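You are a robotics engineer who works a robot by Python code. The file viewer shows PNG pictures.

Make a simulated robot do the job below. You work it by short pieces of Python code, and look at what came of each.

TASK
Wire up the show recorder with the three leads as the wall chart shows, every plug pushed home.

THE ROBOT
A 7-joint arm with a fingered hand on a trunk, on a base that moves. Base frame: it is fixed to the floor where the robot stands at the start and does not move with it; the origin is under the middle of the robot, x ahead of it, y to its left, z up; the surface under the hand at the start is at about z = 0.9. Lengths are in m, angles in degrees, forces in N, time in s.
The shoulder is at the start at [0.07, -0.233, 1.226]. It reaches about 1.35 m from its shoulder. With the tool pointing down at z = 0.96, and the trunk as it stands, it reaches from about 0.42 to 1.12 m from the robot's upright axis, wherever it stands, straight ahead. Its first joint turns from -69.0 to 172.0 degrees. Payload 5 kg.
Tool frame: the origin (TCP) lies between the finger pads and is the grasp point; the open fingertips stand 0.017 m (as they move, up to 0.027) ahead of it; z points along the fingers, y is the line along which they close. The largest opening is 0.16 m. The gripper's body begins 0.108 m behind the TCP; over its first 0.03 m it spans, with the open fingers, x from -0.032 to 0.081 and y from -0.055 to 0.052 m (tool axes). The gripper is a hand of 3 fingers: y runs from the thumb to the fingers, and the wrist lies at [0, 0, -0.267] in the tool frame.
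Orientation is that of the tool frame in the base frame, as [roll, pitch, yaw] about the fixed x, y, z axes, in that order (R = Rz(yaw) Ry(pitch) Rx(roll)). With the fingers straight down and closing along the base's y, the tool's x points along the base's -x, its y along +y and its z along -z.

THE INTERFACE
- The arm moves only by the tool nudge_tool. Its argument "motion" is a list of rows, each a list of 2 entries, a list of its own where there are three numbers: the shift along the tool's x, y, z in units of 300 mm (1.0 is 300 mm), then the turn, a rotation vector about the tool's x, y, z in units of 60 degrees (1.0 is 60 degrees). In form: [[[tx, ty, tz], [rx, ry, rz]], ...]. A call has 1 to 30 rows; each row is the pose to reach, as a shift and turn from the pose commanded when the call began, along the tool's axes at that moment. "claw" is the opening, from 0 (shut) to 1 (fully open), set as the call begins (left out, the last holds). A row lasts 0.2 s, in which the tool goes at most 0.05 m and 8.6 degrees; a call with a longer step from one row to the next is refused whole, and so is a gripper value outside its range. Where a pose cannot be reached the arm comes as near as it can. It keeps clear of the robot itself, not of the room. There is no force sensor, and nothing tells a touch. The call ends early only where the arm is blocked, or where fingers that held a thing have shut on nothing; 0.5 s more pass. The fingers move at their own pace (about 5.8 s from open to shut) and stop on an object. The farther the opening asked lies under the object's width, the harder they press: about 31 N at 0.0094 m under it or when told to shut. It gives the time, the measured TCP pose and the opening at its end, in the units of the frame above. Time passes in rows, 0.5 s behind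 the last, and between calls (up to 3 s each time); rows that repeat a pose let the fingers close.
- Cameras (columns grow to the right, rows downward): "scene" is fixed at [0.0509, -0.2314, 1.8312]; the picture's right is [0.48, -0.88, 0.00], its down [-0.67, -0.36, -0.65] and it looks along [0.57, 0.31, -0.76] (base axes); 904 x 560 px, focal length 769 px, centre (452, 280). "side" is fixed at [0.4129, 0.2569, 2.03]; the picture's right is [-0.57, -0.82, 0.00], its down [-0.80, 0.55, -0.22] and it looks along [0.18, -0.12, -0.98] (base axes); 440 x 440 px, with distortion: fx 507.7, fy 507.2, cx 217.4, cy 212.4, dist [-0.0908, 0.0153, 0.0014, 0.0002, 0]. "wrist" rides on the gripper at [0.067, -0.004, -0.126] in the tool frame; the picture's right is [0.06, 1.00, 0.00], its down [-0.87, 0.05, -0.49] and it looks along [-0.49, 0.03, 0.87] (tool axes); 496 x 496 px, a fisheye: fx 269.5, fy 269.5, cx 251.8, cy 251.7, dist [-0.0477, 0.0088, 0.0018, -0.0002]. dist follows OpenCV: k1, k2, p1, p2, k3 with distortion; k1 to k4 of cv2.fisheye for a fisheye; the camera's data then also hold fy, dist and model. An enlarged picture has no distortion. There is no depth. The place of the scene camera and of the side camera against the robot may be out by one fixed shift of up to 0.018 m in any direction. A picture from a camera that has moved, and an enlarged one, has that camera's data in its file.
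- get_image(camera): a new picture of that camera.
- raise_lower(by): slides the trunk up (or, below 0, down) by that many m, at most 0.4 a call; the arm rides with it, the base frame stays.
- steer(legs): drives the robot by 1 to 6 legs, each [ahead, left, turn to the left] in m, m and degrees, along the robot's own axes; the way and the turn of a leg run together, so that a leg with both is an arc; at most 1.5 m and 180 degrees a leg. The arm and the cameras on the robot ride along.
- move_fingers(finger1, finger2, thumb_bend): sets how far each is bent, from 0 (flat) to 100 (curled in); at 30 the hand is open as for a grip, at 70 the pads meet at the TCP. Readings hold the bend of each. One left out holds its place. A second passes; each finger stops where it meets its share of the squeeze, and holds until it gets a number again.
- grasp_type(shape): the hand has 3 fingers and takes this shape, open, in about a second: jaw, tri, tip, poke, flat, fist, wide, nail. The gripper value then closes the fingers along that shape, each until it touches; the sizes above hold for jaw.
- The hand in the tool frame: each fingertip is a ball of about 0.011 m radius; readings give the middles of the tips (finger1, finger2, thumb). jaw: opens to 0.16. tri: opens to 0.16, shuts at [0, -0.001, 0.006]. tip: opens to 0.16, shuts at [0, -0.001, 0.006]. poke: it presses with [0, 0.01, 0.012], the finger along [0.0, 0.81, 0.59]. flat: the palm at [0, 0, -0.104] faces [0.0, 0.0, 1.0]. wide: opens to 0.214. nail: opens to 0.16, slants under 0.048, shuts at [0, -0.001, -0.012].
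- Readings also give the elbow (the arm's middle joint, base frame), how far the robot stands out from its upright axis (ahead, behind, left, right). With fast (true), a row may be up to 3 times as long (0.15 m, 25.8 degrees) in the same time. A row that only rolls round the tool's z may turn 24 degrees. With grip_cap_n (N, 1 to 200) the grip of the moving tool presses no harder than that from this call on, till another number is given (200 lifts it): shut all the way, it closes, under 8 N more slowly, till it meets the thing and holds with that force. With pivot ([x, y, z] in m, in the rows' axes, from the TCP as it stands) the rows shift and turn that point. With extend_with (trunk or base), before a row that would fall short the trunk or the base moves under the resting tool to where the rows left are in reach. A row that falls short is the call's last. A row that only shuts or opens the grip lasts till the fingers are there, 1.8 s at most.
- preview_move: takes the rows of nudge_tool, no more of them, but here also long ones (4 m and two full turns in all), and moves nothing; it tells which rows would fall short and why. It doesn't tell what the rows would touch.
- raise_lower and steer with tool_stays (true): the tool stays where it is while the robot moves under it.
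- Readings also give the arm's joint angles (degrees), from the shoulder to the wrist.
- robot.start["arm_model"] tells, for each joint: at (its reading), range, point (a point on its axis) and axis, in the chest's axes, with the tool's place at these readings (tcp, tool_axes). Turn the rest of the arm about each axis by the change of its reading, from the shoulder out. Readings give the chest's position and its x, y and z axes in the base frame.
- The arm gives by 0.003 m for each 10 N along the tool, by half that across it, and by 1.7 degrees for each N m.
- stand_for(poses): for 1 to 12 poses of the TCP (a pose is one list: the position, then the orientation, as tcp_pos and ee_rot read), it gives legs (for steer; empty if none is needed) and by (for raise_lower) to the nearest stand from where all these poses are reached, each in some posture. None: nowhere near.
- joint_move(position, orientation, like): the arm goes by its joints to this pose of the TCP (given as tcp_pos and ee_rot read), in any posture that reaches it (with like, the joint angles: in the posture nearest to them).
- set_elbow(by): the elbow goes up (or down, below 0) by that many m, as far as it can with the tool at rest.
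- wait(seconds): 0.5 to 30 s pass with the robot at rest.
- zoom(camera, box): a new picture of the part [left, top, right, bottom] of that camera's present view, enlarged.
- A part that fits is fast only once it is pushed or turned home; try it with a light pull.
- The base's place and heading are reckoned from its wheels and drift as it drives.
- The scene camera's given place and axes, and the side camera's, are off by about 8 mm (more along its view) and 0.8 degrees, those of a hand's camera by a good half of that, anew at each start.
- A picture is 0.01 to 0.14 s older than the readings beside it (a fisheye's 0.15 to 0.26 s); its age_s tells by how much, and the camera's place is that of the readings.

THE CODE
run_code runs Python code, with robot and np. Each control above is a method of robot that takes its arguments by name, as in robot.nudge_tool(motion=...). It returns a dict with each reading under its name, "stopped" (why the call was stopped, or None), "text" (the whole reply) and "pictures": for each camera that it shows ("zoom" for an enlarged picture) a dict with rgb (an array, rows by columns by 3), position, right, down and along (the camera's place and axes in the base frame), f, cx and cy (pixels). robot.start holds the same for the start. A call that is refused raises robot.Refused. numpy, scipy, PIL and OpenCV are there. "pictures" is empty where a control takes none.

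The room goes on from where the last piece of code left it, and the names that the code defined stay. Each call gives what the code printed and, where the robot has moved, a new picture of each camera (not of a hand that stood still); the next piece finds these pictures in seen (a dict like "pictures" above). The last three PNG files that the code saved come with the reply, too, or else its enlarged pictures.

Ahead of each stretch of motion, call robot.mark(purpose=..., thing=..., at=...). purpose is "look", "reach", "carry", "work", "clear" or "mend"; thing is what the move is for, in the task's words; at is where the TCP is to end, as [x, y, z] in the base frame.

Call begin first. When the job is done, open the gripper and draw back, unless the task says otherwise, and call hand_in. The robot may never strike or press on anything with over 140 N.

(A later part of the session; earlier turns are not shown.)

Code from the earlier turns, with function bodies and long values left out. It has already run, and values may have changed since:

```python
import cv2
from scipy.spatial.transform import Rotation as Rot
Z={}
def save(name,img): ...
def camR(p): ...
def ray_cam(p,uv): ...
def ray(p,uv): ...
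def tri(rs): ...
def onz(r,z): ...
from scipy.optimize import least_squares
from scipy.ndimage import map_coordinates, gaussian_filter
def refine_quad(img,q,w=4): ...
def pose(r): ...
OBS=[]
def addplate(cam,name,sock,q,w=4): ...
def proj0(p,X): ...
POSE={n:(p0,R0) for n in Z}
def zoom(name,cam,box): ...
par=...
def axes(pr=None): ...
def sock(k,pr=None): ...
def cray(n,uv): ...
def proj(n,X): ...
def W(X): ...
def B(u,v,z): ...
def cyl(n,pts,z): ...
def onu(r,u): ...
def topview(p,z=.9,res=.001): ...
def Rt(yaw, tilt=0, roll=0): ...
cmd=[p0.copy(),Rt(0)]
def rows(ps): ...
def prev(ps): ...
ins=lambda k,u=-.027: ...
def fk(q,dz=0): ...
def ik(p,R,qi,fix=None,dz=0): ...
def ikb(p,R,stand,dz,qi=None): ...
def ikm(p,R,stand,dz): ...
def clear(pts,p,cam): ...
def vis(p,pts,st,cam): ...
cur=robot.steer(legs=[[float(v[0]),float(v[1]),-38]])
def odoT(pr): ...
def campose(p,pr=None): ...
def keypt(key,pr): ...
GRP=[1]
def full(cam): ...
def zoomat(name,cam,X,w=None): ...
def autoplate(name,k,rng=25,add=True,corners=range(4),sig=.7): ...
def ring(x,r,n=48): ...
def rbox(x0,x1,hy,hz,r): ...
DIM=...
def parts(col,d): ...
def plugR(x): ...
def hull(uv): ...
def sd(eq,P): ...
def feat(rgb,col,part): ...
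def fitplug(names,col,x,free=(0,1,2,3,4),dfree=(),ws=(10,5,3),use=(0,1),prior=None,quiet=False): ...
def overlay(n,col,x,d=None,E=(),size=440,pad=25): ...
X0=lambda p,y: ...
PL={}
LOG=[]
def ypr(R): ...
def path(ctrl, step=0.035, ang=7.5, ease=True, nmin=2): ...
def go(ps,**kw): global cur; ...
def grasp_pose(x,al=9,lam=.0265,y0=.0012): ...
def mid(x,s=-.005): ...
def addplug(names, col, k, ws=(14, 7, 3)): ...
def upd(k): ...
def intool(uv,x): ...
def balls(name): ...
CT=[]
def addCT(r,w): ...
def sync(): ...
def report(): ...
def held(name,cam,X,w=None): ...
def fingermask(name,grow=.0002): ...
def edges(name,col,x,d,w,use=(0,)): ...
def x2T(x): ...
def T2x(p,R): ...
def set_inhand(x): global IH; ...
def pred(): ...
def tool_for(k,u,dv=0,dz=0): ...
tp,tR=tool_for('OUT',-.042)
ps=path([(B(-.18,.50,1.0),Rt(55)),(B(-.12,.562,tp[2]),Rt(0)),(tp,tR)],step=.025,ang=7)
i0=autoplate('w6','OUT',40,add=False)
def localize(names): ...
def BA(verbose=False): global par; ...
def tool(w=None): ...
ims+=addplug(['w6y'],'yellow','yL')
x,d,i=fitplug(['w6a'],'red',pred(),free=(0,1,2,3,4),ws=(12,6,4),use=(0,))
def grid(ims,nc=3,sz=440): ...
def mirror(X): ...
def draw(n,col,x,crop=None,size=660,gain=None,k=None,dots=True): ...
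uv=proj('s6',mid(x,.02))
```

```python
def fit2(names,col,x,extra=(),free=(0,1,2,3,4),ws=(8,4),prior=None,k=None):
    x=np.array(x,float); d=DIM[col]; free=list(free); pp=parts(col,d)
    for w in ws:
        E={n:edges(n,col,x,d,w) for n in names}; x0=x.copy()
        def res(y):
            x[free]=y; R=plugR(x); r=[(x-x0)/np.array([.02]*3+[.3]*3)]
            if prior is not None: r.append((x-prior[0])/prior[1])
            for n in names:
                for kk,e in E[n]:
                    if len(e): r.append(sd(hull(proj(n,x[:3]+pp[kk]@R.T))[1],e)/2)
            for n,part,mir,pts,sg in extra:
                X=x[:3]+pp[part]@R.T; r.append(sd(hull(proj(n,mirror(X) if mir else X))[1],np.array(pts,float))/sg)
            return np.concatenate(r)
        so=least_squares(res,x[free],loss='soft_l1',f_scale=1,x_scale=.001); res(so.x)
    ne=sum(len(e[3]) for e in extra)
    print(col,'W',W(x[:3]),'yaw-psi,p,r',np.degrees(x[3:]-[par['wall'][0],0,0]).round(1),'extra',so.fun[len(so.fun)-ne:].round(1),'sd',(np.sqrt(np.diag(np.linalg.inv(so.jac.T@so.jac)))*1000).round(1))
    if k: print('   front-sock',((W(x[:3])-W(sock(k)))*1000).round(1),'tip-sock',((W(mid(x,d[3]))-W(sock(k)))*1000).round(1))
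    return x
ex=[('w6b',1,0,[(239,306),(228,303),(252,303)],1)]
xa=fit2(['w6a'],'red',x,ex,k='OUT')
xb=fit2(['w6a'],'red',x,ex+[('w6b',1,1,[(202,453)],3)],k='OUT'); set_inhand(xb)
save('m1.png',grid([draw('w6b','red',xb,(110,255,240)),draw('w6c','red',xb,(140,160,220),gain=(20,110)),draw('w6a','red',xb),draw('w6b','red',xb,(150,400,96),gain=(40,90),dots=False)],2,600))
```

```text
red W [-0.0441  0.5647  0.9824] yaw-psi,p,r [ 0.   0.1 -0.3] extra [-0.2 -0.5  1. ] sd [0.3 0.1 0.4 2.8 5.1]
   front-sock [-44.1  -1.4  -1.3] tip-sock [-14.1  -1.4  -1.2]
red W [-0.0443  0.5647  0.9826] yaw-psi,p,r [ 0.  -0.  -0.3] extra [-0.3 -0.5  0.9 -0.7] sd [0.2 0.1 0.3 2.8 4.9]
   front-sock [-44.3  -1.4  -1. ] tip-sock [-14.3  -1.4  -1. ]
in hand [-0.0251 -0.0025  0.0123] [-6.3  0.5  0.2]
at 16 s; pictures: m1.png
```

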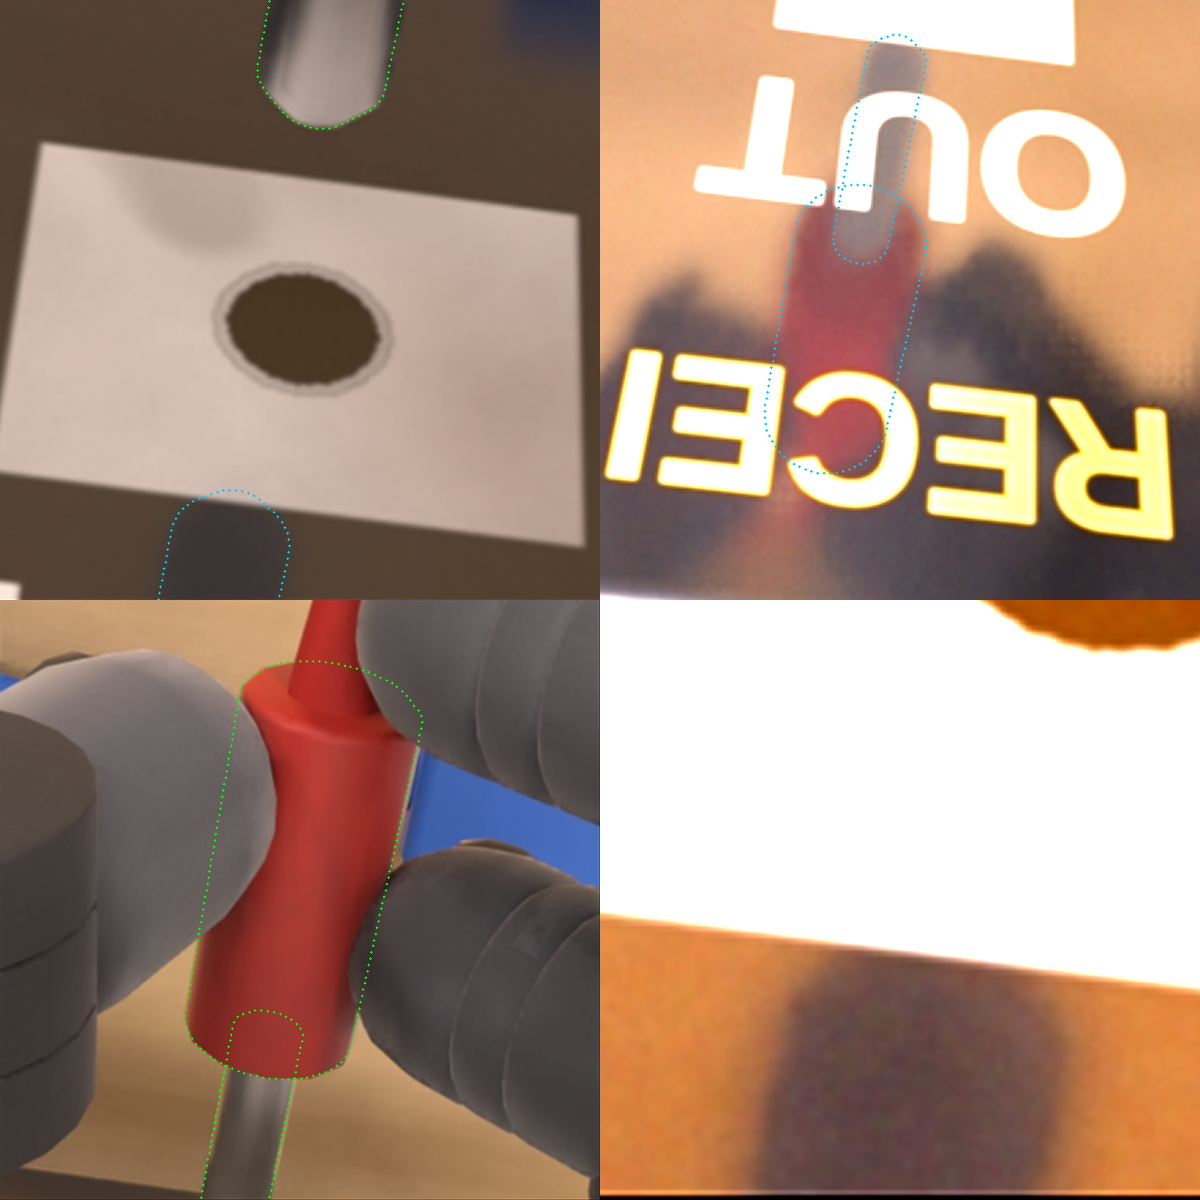

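```python
def rel(du=0,dv=0,dz=0,n=None,dyaw=0,dpitch=0,droll=0,piv=None,lead=.7,**kw):
    # mm and degrees in wall axes; side corrections finish in the first part of the move
    nn,t,z=axes(); n=n or max(2,int(np.ceil(np.linalg.norm([du,dv,dz])/4))); ps=[]
    off=cmd[1]@(IH[0]+IH[1][:,0]*(piv or 0))
    for i in range(1,n+1):
        a=i/n; b=min(1,a/lead); Q=Rot.from_rotvec(np.radians(b*(z*dyaw-t*dpitch+nn*droll))).as_matrix()
        ps.append((cmd[0]+off-Q@off+(nn*du*a+t*dv*b+z*dz*b)/1000,Q@cmd[1]))
    go(ps,**kw)
def look(col,k,corners=range(4),others=(),rng=40):
    g='w%d'%GRP[0]; x=pred()
    held(g+'b','wrist',sock(k)-axes()[0]*.004); im=autoplate(g+'b',k,rng,corners=corners)
    for o in others: zoomat(g+o,'wrist',sock(o)); autoplate(g+o,o,rng)
    localize([]); POSE[g+'b']=tool(); held(g+'a','wrist',mid(pred(),-.012)); return g
def show(g,col,x,k,more=()):
    uv=proj(g+'b',sock(k)); c=(uv[0]-140,uv[1]-130,280)
    save('m1.png',grid([draw(g+'a',col,x),draw(g+'b',col,x,c),draw(g+'b',col,x,dots=False,size=496),draw(g+'b',col,x,(uv[0]-140,496-280,280),gain=(20,110))]+list(more),2,496))
rel(12.5,1.5,.6)
g=look('red','OUT',others=['MICB'])
x=fit2([g+'a'],'red',pred(),prior=(pred(),np.array([.0003]*3+[.003]*3)),k='OUT'); show(g,'red',x,'OUT')
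```

```text
t 18.2 stop None W [-0.0573  0.5646  0.9965] ytr [-9.18 -0.77 -0.15] gap 0.0049 err [-1.2 -1.2 -1.5] [-0.17 -0.18  0.03] read-cam [ 1.   0.3 -0. ]
  tips [[0.0146, 0.0124, 0.0062], [-0.0154, 0.0131, 0.0068], [0.0005, -0.016, 0.0057]] bend [70.0, 68.0, 68.0] 
  q [121.8, -11.5, -108.0, 95.0, -63.0, 29.1, 79.9] elbow [-0.25  0.2   1.5 ] trunk [-0.616, 0.324]
w7b OUT shift [ -2.7 -12.4] score 47.0 shape 1.9
w7MICB MICB shift [-1.3 -7.8] score 50.0 shape 0.7
G7 [ 1.8811  1.1637 -0.5051 -2.5004 -6.2061 -1.3366] +- [0.6  0.38 0.46 3.21 2.21 0.83] rms 0.38
red W [-0.0302  0.5654  0.9836] yaw-psi,p,r [-0.1 -0.  -0.3] extra [] sd [0.1 0.1 0.2 2.4 3. ]
   front-sock [-30.2  -0.8  -0.1] tip-sock [-0.2 -0.8 -0.1]
at 18 s; pictures: scene, wrist, side, m1.png
```

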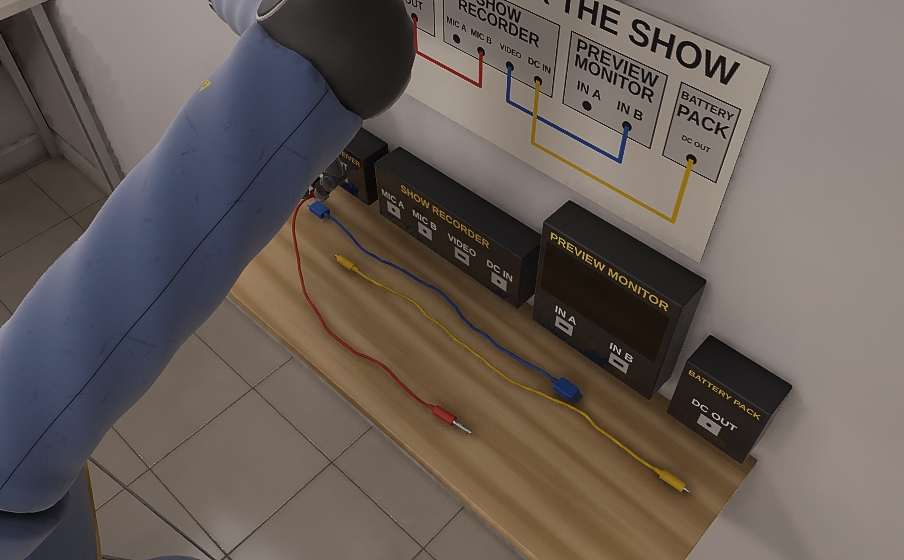

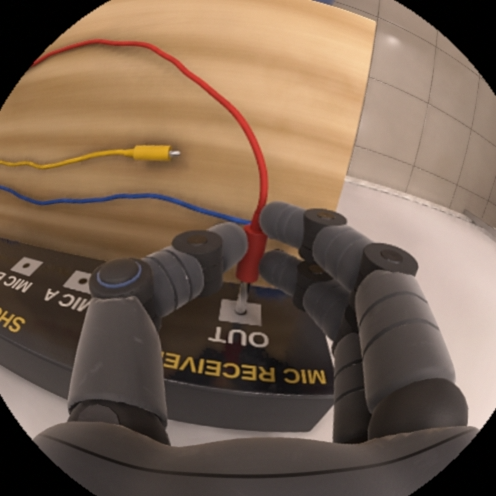

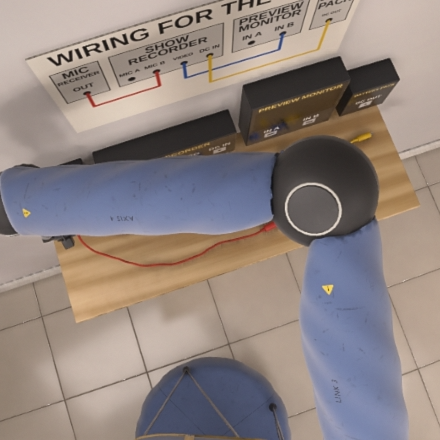

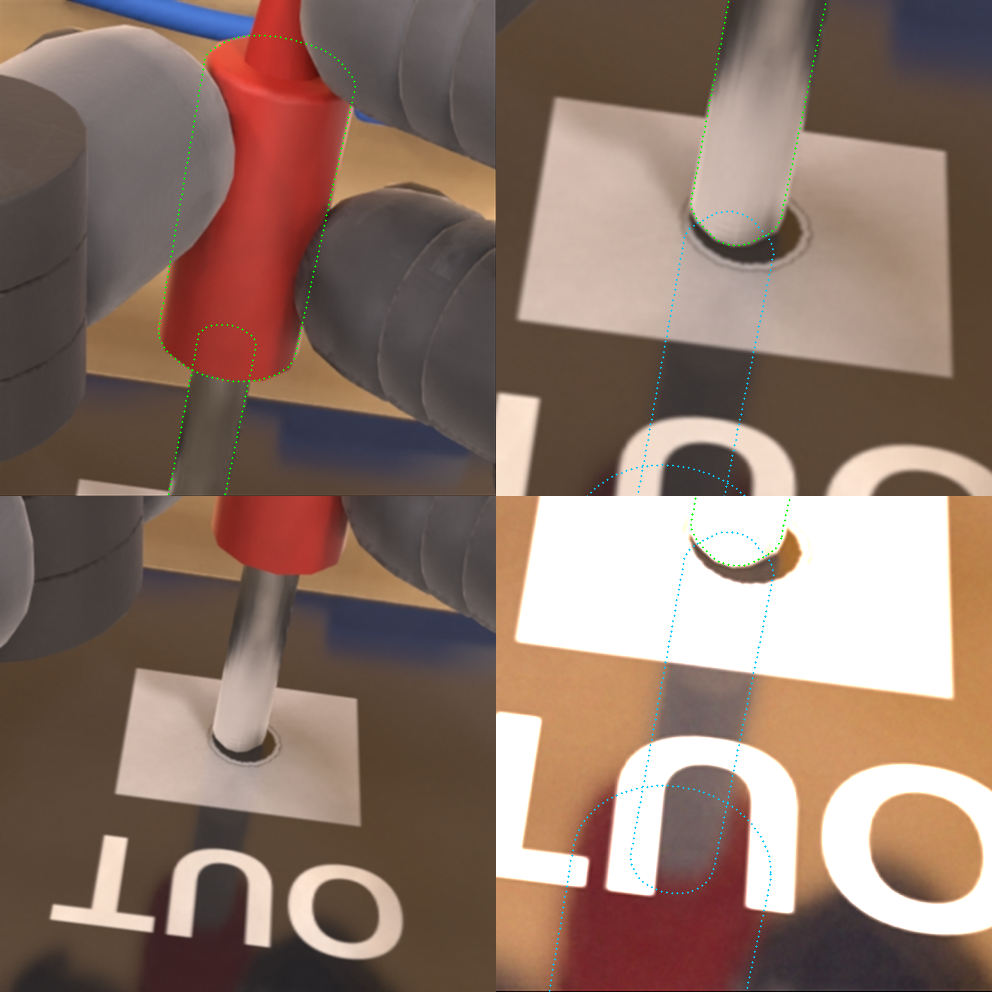

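```python
robot.mark(purpose='work',thing='push red plug home into OUT',at=list(map(float,tool_for('OUT',0)[0])))
rel(19,.9,0,n=7,lead=.14)
g=look('red','OUT',others=['MICB'],corners=(0,1))
x=fit2([g+'a'],'red',pred(),prior=(pred(),np.array([.001]*3+[.02]*3)),k='OUT'); show(g,'red',x,'OUT'); set_inhand(x)
```

```text
t 20.0 stop None W [-0.0415  0.5656  0.9971] ytr [-9.12 -0.88 -0.35] gap 0.005 err [-4.4 -1.1 -1. ] [-0.11 -0.29 -0.17] read-cam [ 1.5  0.9 -1. ]
  tips [[0.0152, 0.0104, 0.0054], [-0.0154, 0.0131, 0.0068], [0.0006, -0.0145, 0.0036]] bend [70.0, 68.0, 68.0] 
  q [121.5, -12.3, -108.7, 92.2, -63.2, 30.3, 77.9] elbow [-0.25  0.21  1.5 ] trunk [-0.616, 0.324]
w8b OUT shift [-8.5  4.6] score 45.0 shape 1.3
w8MICB MICB shift [-9.7  4.3] score 50.0 shape 1.6
G8 [ 0.1659  0.8896 -0.9669 -0.1245  0.8133  3.2748] +- [0.45 0.32 0.4  2.68 1.98 0.67] rms 0.2
red W [-0.0168  0.5664  0.9831] yaw-psi,p,r [-0.7 -0.2 -0.1] extra [] sd [ 0.4  0.1  0.9  5.6 19.1]
   front-sock [-16.8   0.2  -0.5] tip-sock [13.2 -0.1 -0.6]
in hand [-0.0248 -0.0029  0.0126] [-7.   0.7  0.3]
at 20 s; pictures: scene, wrist, side, m1.png
```

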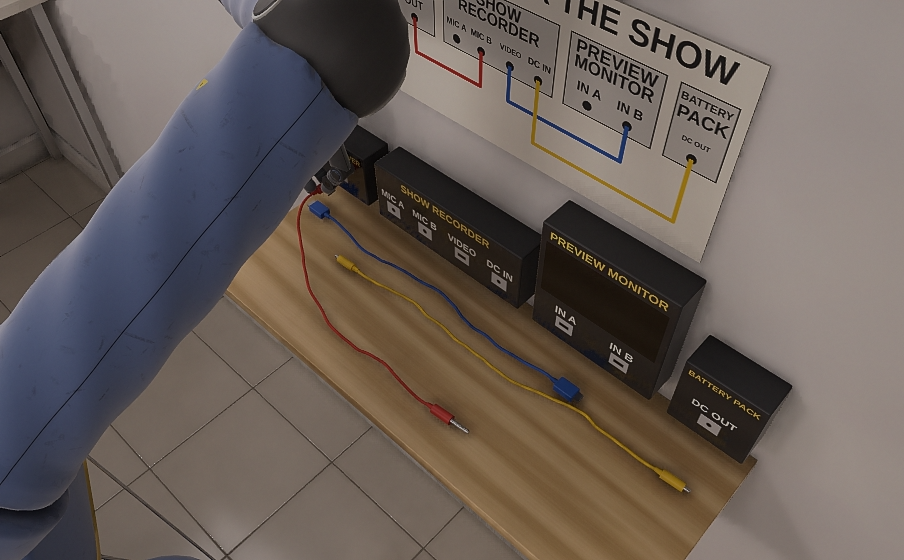

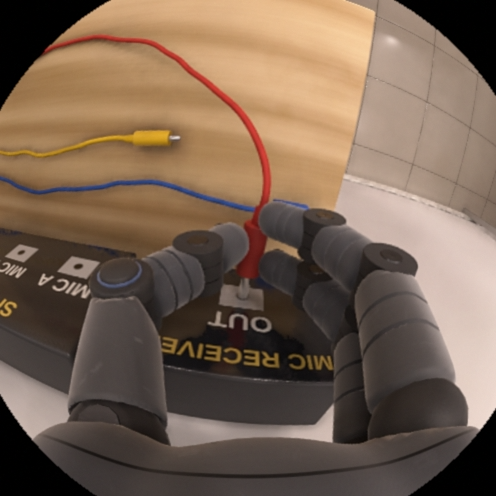

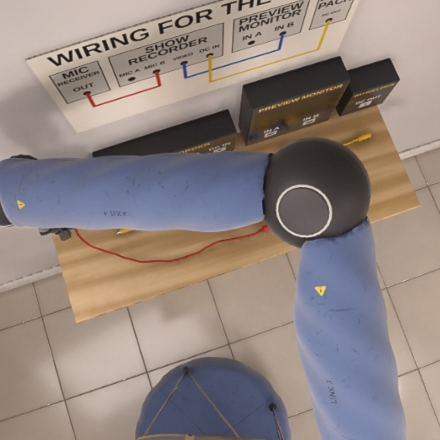

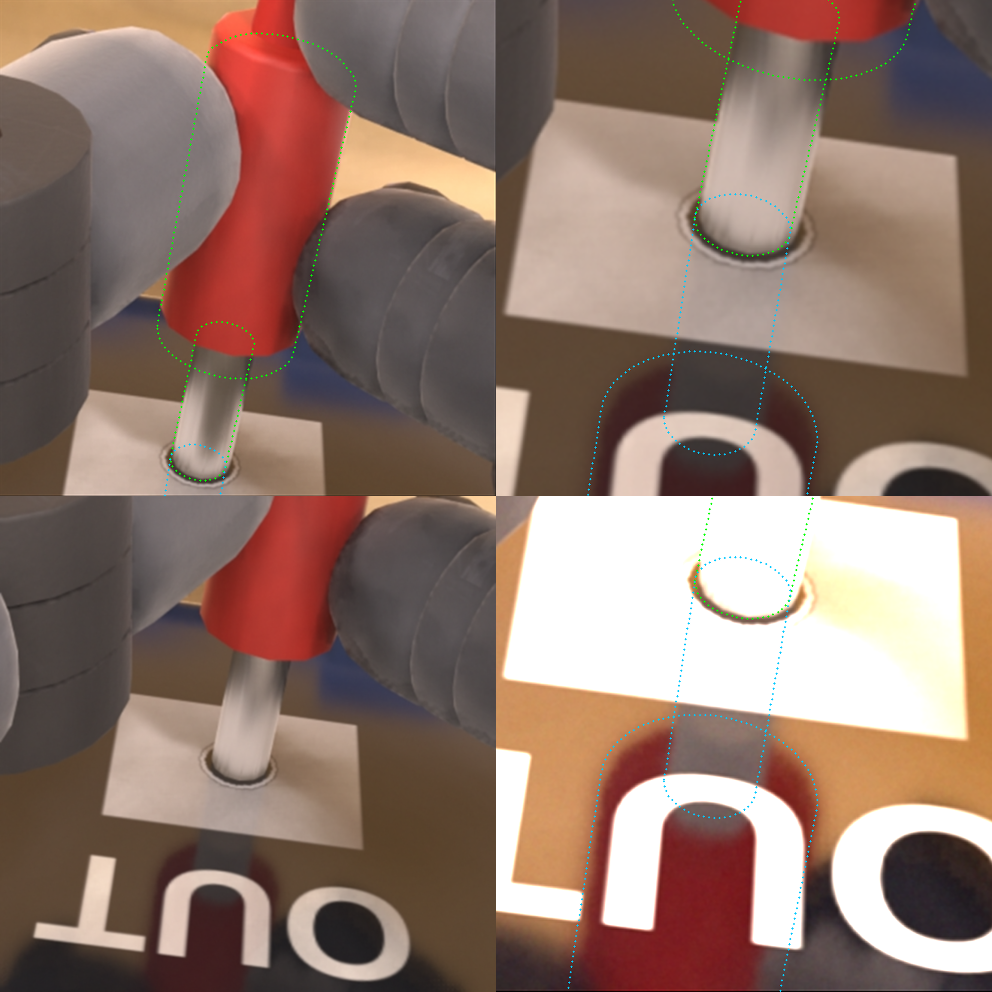

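```python
x0=pred(); x0[:3]-=axes()[0]*.003
x=fit2([g+'a',g+'b'],'red',x0,ws=(12,6,4),k='OUT')
x=fit2([g+'a',g+'b'],'red',x,extra=[(g+'b',1,0,[(216,255),(269,258),(221,220),(274,220)],1)],ws=(4,),k='OUT'); show(g,'red',x,'OUT'); set_inhand(x)
print('axis at the face',(W(mid(x,-W(x[:3])[0]))-W(sock('OUT')))*1000)
held('w8c','wrist',sock('OUT')+[0,0,.03],110); save('m2.png',draw('w8c','red',x,gain=(15,100)))
for r in LOG[-3:]: print(fk(np.array(r['joint angles']))[0],r['chest position'],r['robot x, y, heading'],r['chest axes'][2])
```

```text
red W [-0.019   0.5666  0.9829] yaw-psi,p,r [-0.9  3.8 -0.1] extra [] sd [ 0.3  0.1  0.4  4.6 26.3]
   front-sock [-19.    0.4  -0.7] tip-sock [11.  -0.   1.3]
red W [-0.0189  0.5666  0.9828] yaw-psi,p,r [-0.8  3.6 -0.1] extra [-2.1 -0.3 -0.3 -3.4] sd [ 0.3  0.1  0.4  3.4 26.2]
   front-sock [-18.9   0.4  -0.8] tip-sock [11.   0.   1.1]
in hand [-0.0227 -0.0025  0.0129] [-7.2  4.5  0.3]
axis at the face [-0.04    0.1587  0.4089]
[0.5695 0.3182 0.9976] [0.0905, 0.4791, 1.226] [0.0842, 0.4823, -37.7] [0.0033, -0.0027, 1.0]
[0.5819 0.3225 0.9979] [0.0905, 0.479, 1.226] [0.0842, 0.4823, -37.7] [0.0033, -0.0027, 1.0]
[0.5961 0.3303 0.9986] [0.0901, 0.4797, 1.2256] [0.0841, 0.4824, -37.7] [0.0025, -0.0025, 1.0]
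at 20 s; pictures: m1.png, m2.png
```

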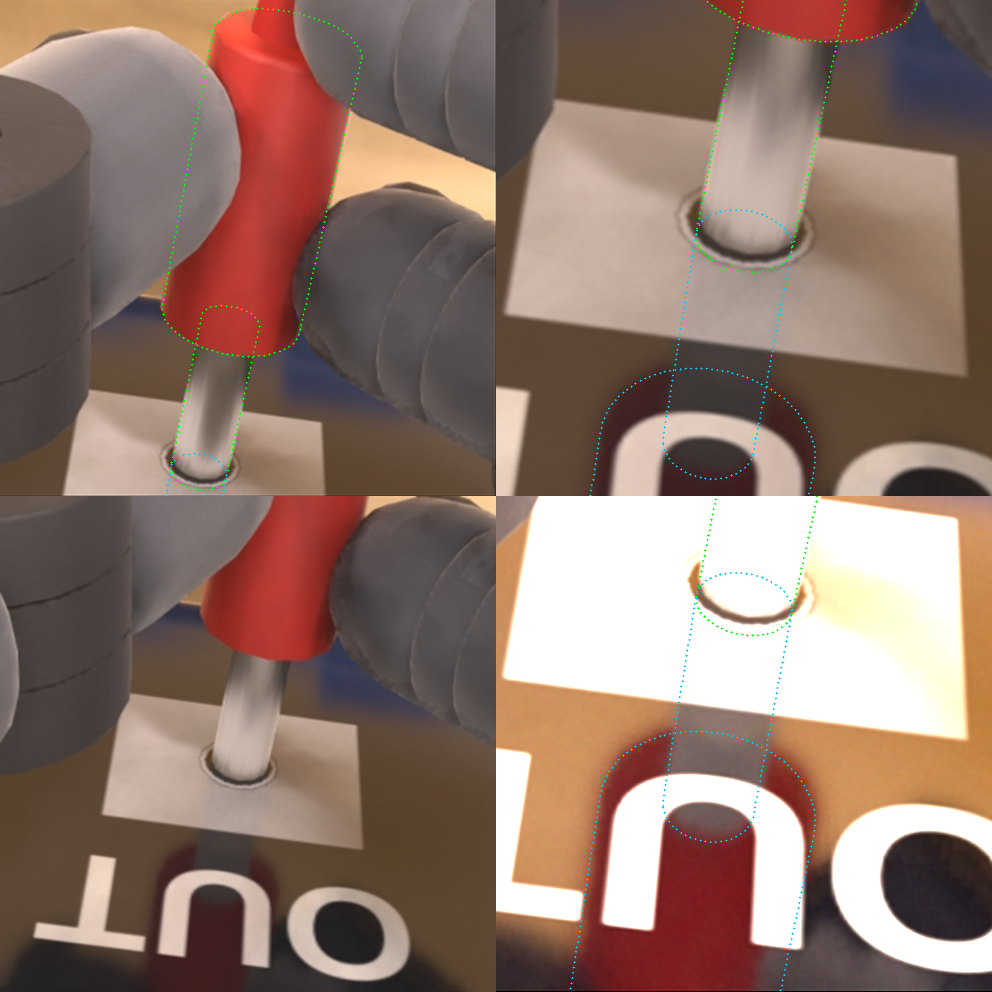

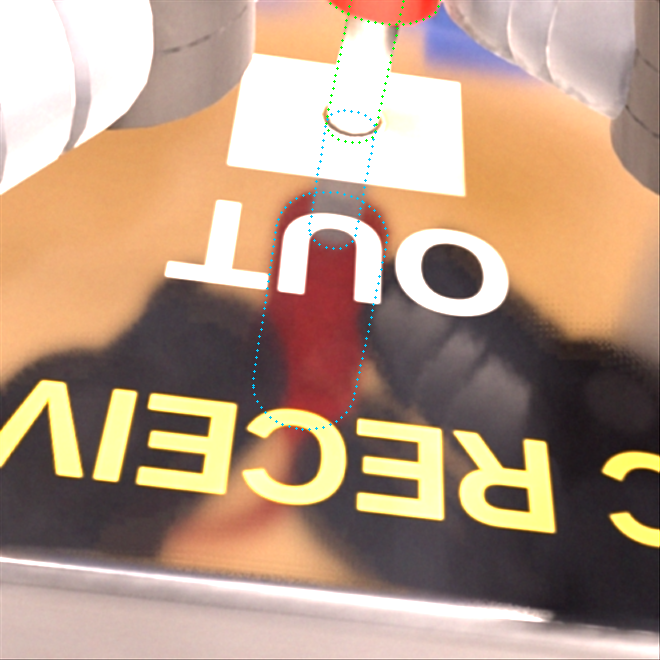

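```python
def seat(g,col,k,u0):
    # depth only: plug on the socket's axis
    best=None
    x=np.r_[sock(k)+axes()[0]*u0+[0,0,-.0005],par['wall'][0],0,0]; pr=(x.copy(),np.array([.02,.02,.0002,.03,.004,.01]))
    return fit2([g+'a'],col,x,ws=(25,12,6,4),prior=pr,k=k)
rel(12,0,0,n=6,grip_cap_n=200)
g=look('red','OUT',others=['MICB'],corners=(0,1))
x=seat(g,'red','OUT',W(pred()[:3])[0]-.001); show(g,'red',x,'OUT'); set_inhand(x); print(cur['chest axes'][2])
```

```text
t 21.5 stop None W [-0.0313  0.5655  0.9973] ytr [-9.06 -1.14 -0.13] gap 0.0051 err [-6.3 -1.2 -0.7] [-0.05 -0.55  0.06] read-cam [0.6 1.5 1. ]
  tips [[0.0152, 0.0123, 0.0055], [-0.0154, 0.0131, 0.0068], [0.0006, -0.0145, 0.0036]] bend [70.0, 69.0, 68.0] 
  q [121.3, -12.9, -109.3, 90.2, -63.4, 31.3, 76.2] elbow [-0.25  0.22  1.5 ] trunk [-0.616, 0.324]
w9b OUT shift [ -3.  -12.9] score 25.0 shape 2.6
w9MICB MICB shift [-3.1 -6.1] score 50.0 shape 0.6
G9 [ 0.8961 -0.2164  0.8161 -1.139   2.9691 -0.1428] +- [0.58 0.55 0.55 2.93 3.25 0.72] rms 1.29
red W [-0.0107  0.5662  0.9834] yaw-psi,p,r [0.2 0.  0. ] extra [] sd [0.2 0.1 0.3 5.6 4. ]
   front-sock [-10.7   0.1  -0.3] tip-sock [19.3  0.2 -0.2]
in hand [-0.0199 -0.002   0.0144] [-6.4  1.1  0.1]
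[0.0014, -0.0022, 1.0]
at 21 s; pictures: scene, wrist, side, m1.png
```

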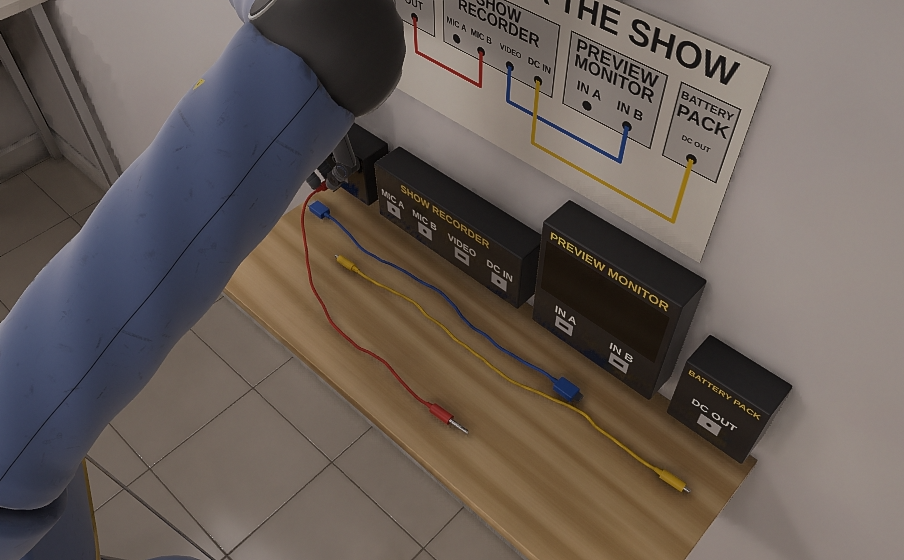

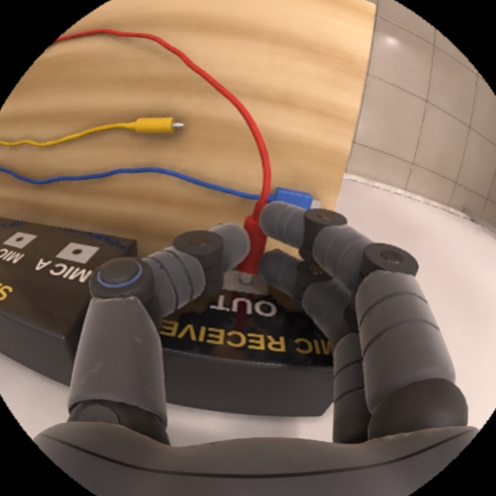

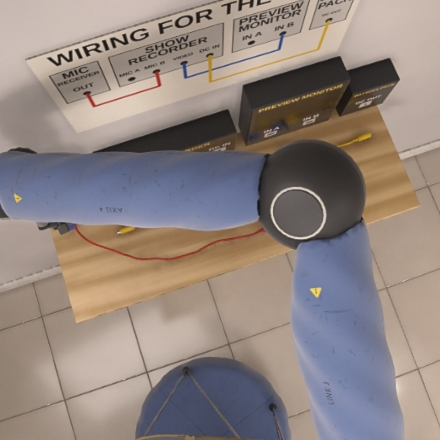

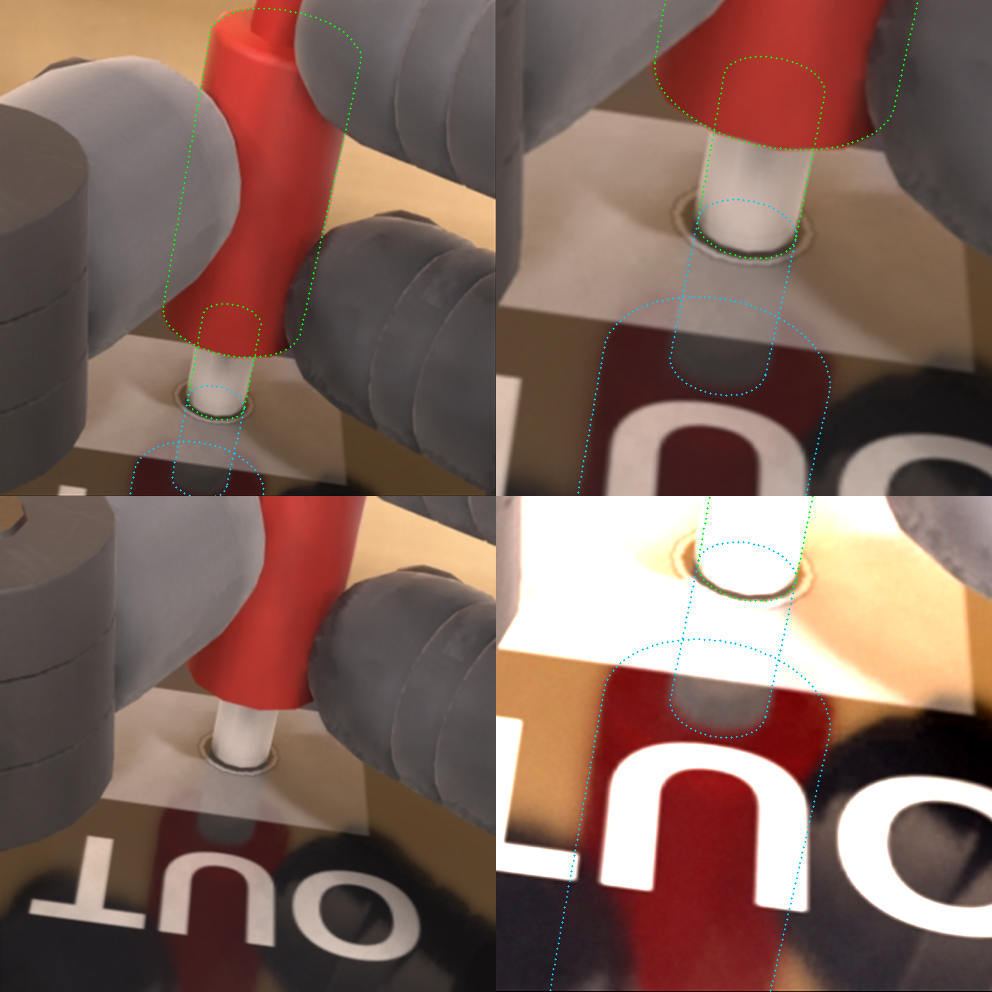

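```python
SP2=np.random.randn(3000,3); SP2/=np.linalg.norm(SP2,axis=1)[:,None]
def balls(name,gain=1,mir=False,off=(0,0,0)):
    p=Z[name]; P,R=tool(); im=np.uint8(np.clip(p['rgb']*float(gain),0,255))
    for t,r in zip(cur['fingertips'],(.011,.011,.012)):
        t=np.array([round(t[0]/.015)*.015,t[1],.006 if r<.0115 else .005])+off; X=P+(t+SP2*r)@R.T
        for Y in([X,mirror(X)] if mir else [X]): cv2.polylines(im,[np.int32(hull(proj(p,Y))[0]*16)],True,(0,255,255),1,cv2.LINE_AA,4)
    return im
held('w9f','wrist',tool()[0],130); held('w9c','wrist',sock('OUT')+[0,0,.015],130); held('s9','scene',tool()[0])
uv=proj('s9',tool()[0]).astype(int)
save('m1.png',grid([balls('w9f'),balls('w9c',2.5,True),balls('s9',2)[uv[1]-130:uv[1]+130,uv[0]-130:uv[0]+130]],3,496))
print(W(tool()[0]),ypr(tool()[1]),W(cmd[0]))
```

```text
[-0.0304  0.566   0.9982] [-8.9754 -1.0846  0.0243] [-0.025   0.5667  0.998 ]
at 21 s; pictures: m1.png
```

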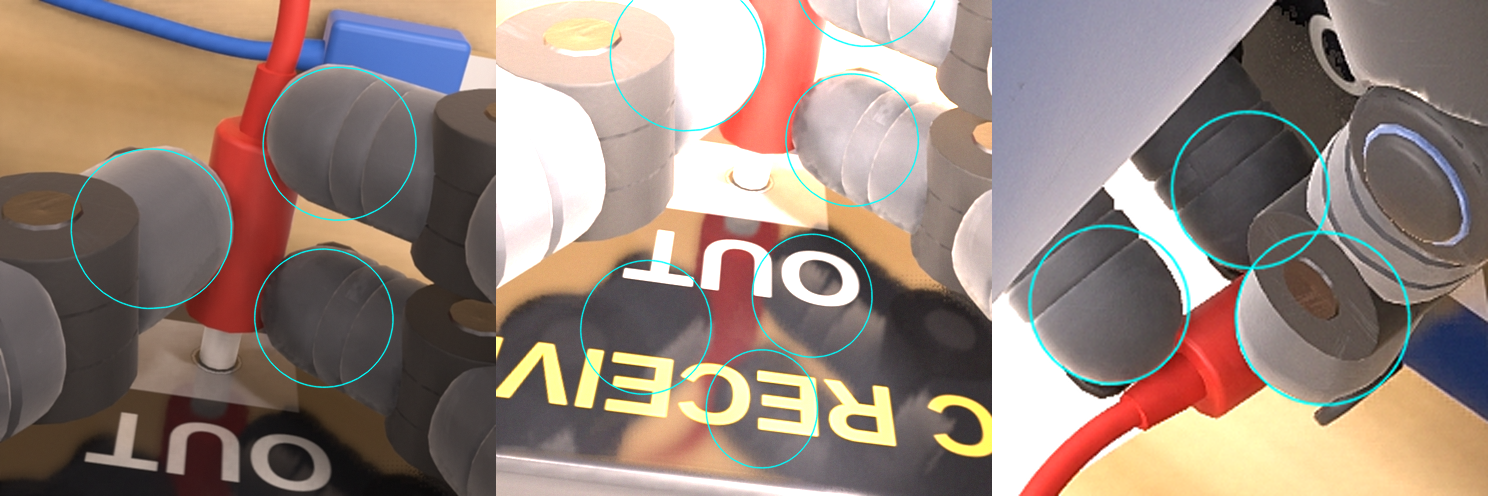

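```python
DY=.0003
def push_pose(k,ufront,al=26,tilt=0,s_=.0435):
    R=Rot.from_rotvec(-axes()[1]*np.radians(tilt)).as_matrix()@Rt(np.degrees(par['wall'][0])+al)
    return sock(k)+axes()[0]*(ufront-s_)+[0,0,-.0004]-R@np.array([-.0075,.0003,.0055]),R
def Wv(du,dv,dz): n,t,z=axes(); return (n*du+t*dv+z*dz)/1000
pp,pR=push_pose('OUT',-.0107); pp=pp-Wv(0,-.7,-1.5)
c=[cmd[0].copy(),cmd[1].copy()]
ps=[(c[0]+Wv(-a,0,0),c[1]) for a in(2,4.5,7)]
cmd[0]=ps[-1][0]; ps+=path([(pp,pR)],step=.012,ang=7); cmd[0]=c[0]
print(len(ps),W(pp),ypr(pR))
go(ps,claw=.021/.16)
g=look('red','OUT',others=['MICB'],corners=(0,1))
held(g+'a','wrist',sock('OUT')+Wv(-28,0,0),100)
x=seat(g,'red','OUT',-.0107); show(g,'red',x,'OUT'); print(W(tool()[0]),W(push_pose('OUT',W(x[:3])[0])[0]),cur['chest axes'][2])
```

```text
9 [-0.0608  0.5633  0.9902] [10.4154 -0.      0.    ]
t 23.5 stop None W [-0.0617  0.5624  0.9887] ytr [10.13 -0.16 -0.12] gap 0.0215 err [-0.9 -0.9 -1.5] [-0.29 -0.16 -0.12] read-cam [0.5 0.6 0.4]
  tips [[0.0152, 0.0213, 0.0069], [-0.0148, 0.021, 0.007], [-0.0001, -0.0235, 0.0051]] bend [65.0, 64.0, 64.0] 
  q [123.5, -11.7, -110.1, 96.7, -59.2, 29.4, 62.7] elbow [-0.26  0.21  1.52] trunk [-0.616, 0.324]
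w10b OUT shift [  7.5 -12.3] score 41.0 shape 2.3
w10MICB MICB shift [3.7 3.5] score 39.0 shape 7.7
G10 [ 1.5768  0.5719  0.9116  0.8915 -2.5921 13.197 ] +- [0.55 0.66 0.49 2.96 3.56 1.4 ] rms 5.55
red W [-0.0115  0.5659  0.9845] yaw-psi,p,r [0.5 0.1 0. ] extra [] sd [0.3 0.1 0.3 3.2 4.2]
   front-sock [-11.5  -0.3   0.9] tip-sock [18.5  0.   0.9]
[-0.0603  0.563   0.9896] [-0.0616  0.5626  0.9887] [0.0032, -0.0027, 1.0]
at 24 s; pictures: scene, wrist, side, m1.png
```

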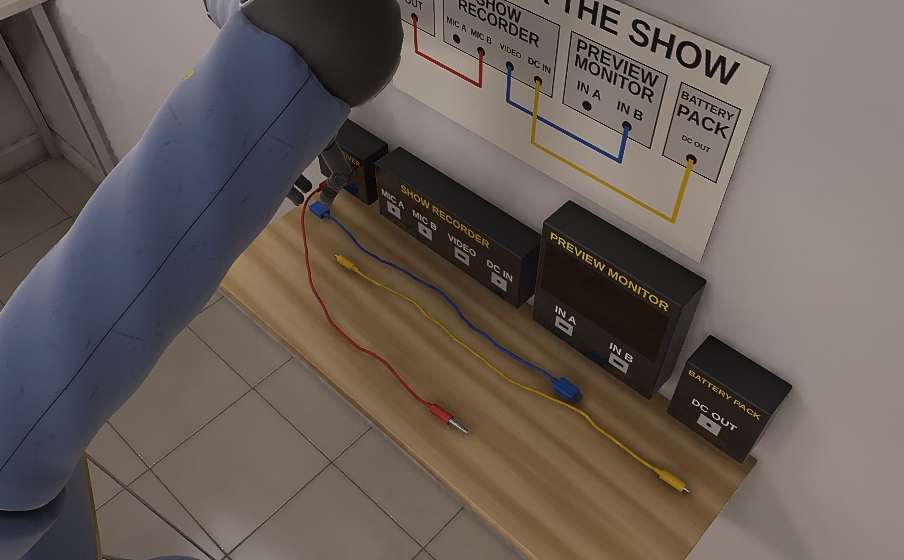

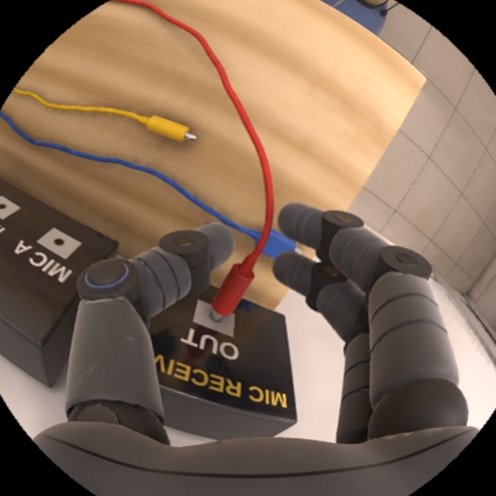

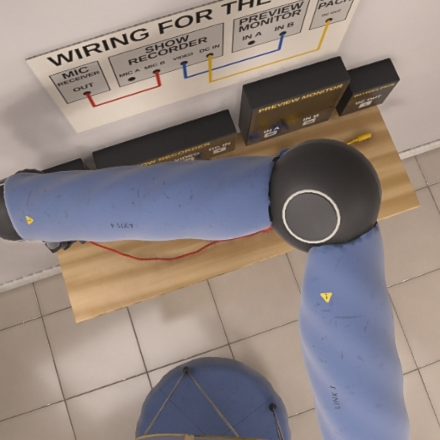

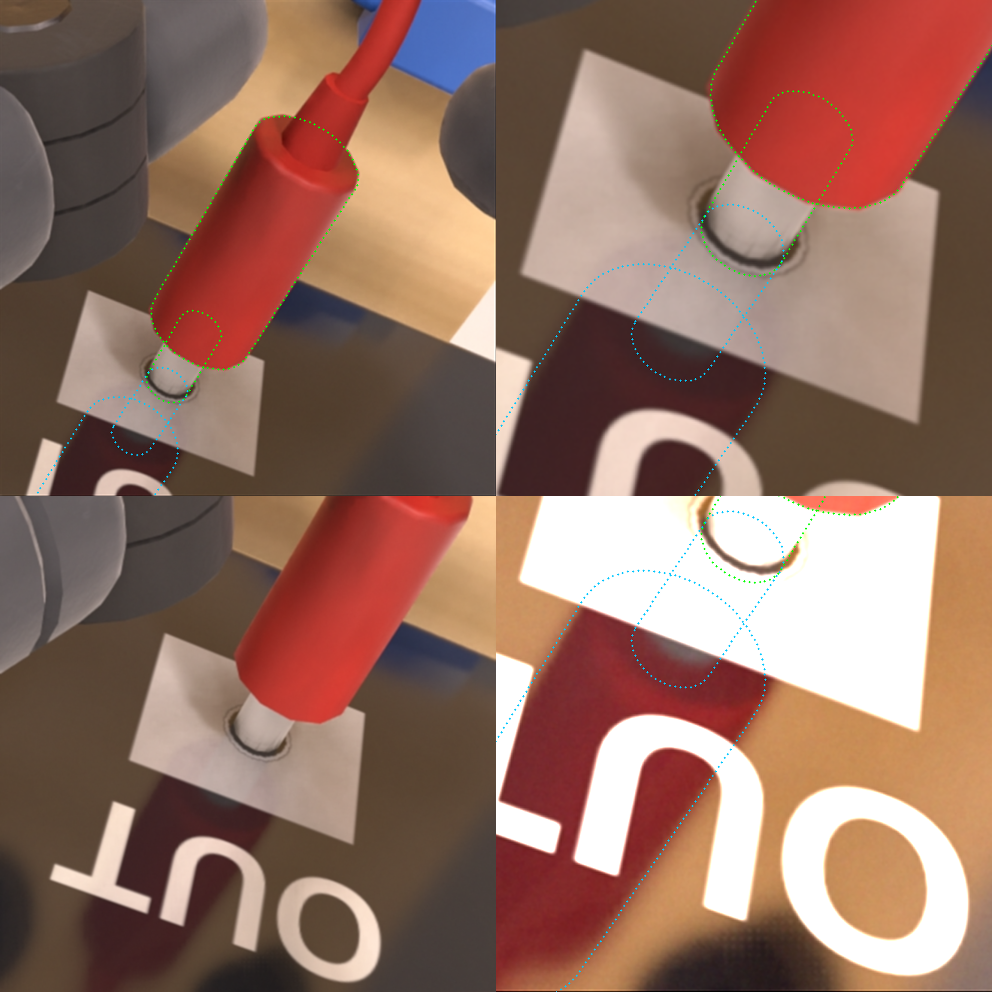

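```python
OBS[:]=[o for o in OBS if o[1] not in('w10MICB','w9b')]
c=[cmd[0].copy(),cmd[1].copy()]
go([(c[0],c[1])]+[(c[0]+Wv(a,0,0),c[1]) for a in(2,4.5,7,9.5,12,14.5,17)],claw=0)
def look2(col,k,u0,others=(),corners=(0,1)):
    g='w%d'%GRP[0]
    held(g+'b','wrist',sock(k)-axes()[0]*.004); im=autoplate(g+'b',k,30,corners=corners)
    for o in others: zoomat(g+o,'wrist',sock(o)); autoplate(g+o,o,30)
    localize([]); held(g+'a','wrist',sock(k)+Wv(u0*1000-18,0,0),100)
    x=seat(g,col,k,u0); print('tool',W(tool()[0]),'cmd',W(cmd[0]),'chest',cur['chest axes'][2])
    held('s'+g,'scene',mid(x,-.016)); uv=proj('s'+g,mid(x,-.016))
    save('m1.png',grid([draw(g+'a',col,x),Z[g+'b']['rgb'],draw('s'+g,col,x,(uv[0]-150,uv[1]-150,300),gain=(0,170))],3,496)); return x
x=look2('red','OUT',-.002,['MICA'])
```

```text
t 26.2 stop None W [-0.0485  0.5625  0.987 ] ytr [10.6  -0.2   0.18] gap 0.0 err [-4.7 -0.8 -3.2] [ 0.19 -0.2   0.18] read-cam [ 1.  -0.4  2. ]
  tips [[0.0148, 0.004, 0.0057], [-0.015, 0.0092, 0.0071], [-0.0005, -0.0082, 0.004]] bend [72.0, 70.0, 70.0] 
  q [123.0, -12.0, -110.8, 94.7, -59.0, 30.0, 60.7] elbow [-0.26  0.21  1.51] trunk [-0.616, 0.324]
w11b OUT shift [ 1.4 -8.7] score 26.0 shape 2.3
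w11MICA MICA shift [ 5.7 -3.5] score 50.0 shape 2.1
G11 [ 0.1408 -0.0165  1.2045 -0.5474 -0.4648  0.1658] +- [0.38 0.42 0.32 2.53 2.46 1.05] rms 0.54
red W [-0.0012  0.5668  0.9832] yaw-psi,p,r [-1.2 -0.   0. ] extra [] sd [0.2 0.1 0.2 5.5 4. ]
   front-sock [-1.2  0.7 -0.5] tip-sock [28.8  0.1 -0.5]
tool [-0.0483  0.5625  0.9882] cmd [-0.0438  0.5633  0.9902] chest [0.002, -0.0024, 1.0]
at 26 s; pictures: scene, wrist, side, m1.png
```

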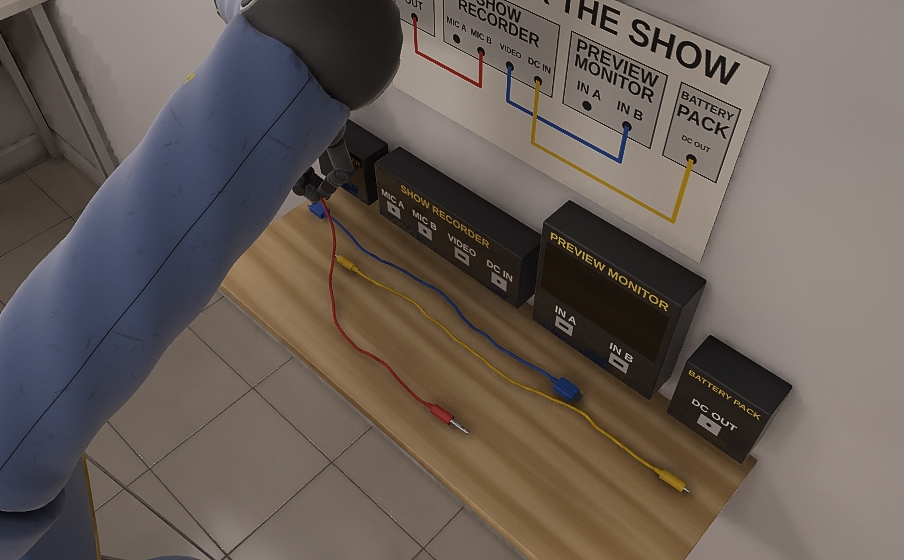

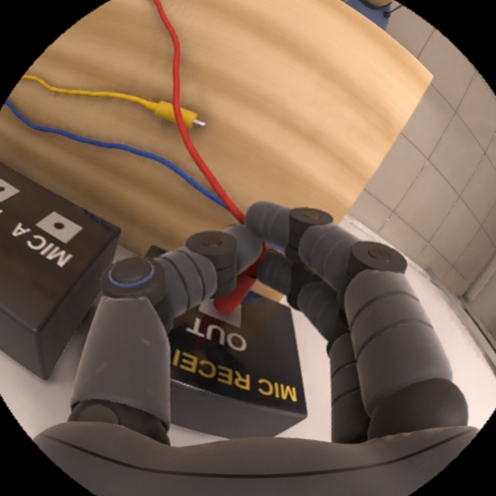

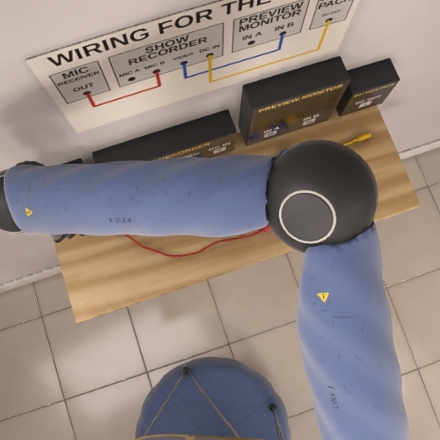

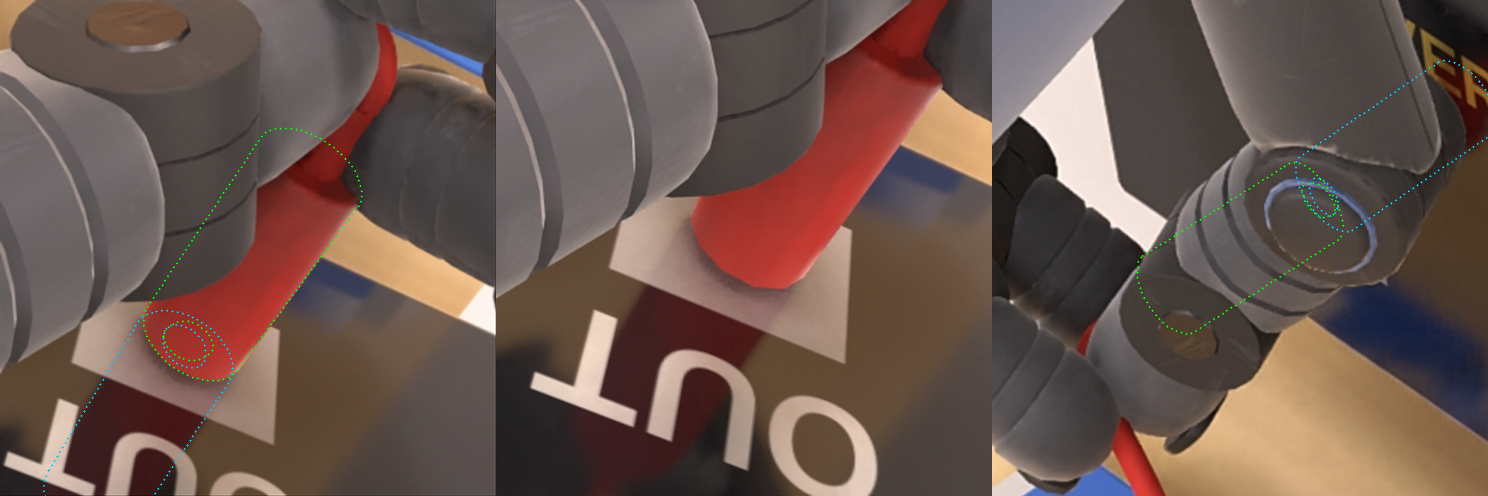

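```python
rel(4.5,0,0,n=3)
x=look2('red','OUT',-.001,['MICA'])
```

```text
t 27.1 stop None W [-0.0468  0.5618  0.9885] ytr [10.65 -0.34  0.15] gap 0.0 err [-7.5 -1.5 -1.8] [ 0.24 -0.34  0.15] read-cam [-0.8  0.5 -0.9]
  tips [[0.0148, 0.004, 0.0057], [-0.0151, 0.0107, 0.007], [-0.0005, -0.0082, 0.004]] bend [72.0, 70.0, 70.0] 
  q [122.9, -12.2, -111.0, 94.1, -59.2, 30.3, 60.2] elbow [-0.26  0.21  1.51] trunk [-0.616, 0.324]
w12b OUT shift [-4.8 -9.1] score 23.0 shape 6.7
w12MICA MICA shift [-5.  -5.3] score 50.0 shape 0.9
G12 [ 0.7426  0.5523  0.0164 -1.3221  0.5907  0.396 ] +- [0.41 0.42 0.33 2.72 2.47 1.07] rms 0.5
red W [0.0006 0.5668 0.9832] yaw-psi,p,r [-1.9 -0.   0. ] extra [] sd [0.2 0.1 0.2 5.5 4. ]
   front-sock [ 0.6  0.7 -0.5] tip-sock [30.6 -0.3 -0.5]
tool [-0.0462  0.5626  0.9886] cmd [-0.0393  0.5633  0.9902] chest [0.0008, -0.0024, 1.0]
at 27 s; pictures: scene, wrist, side, m1.png
```

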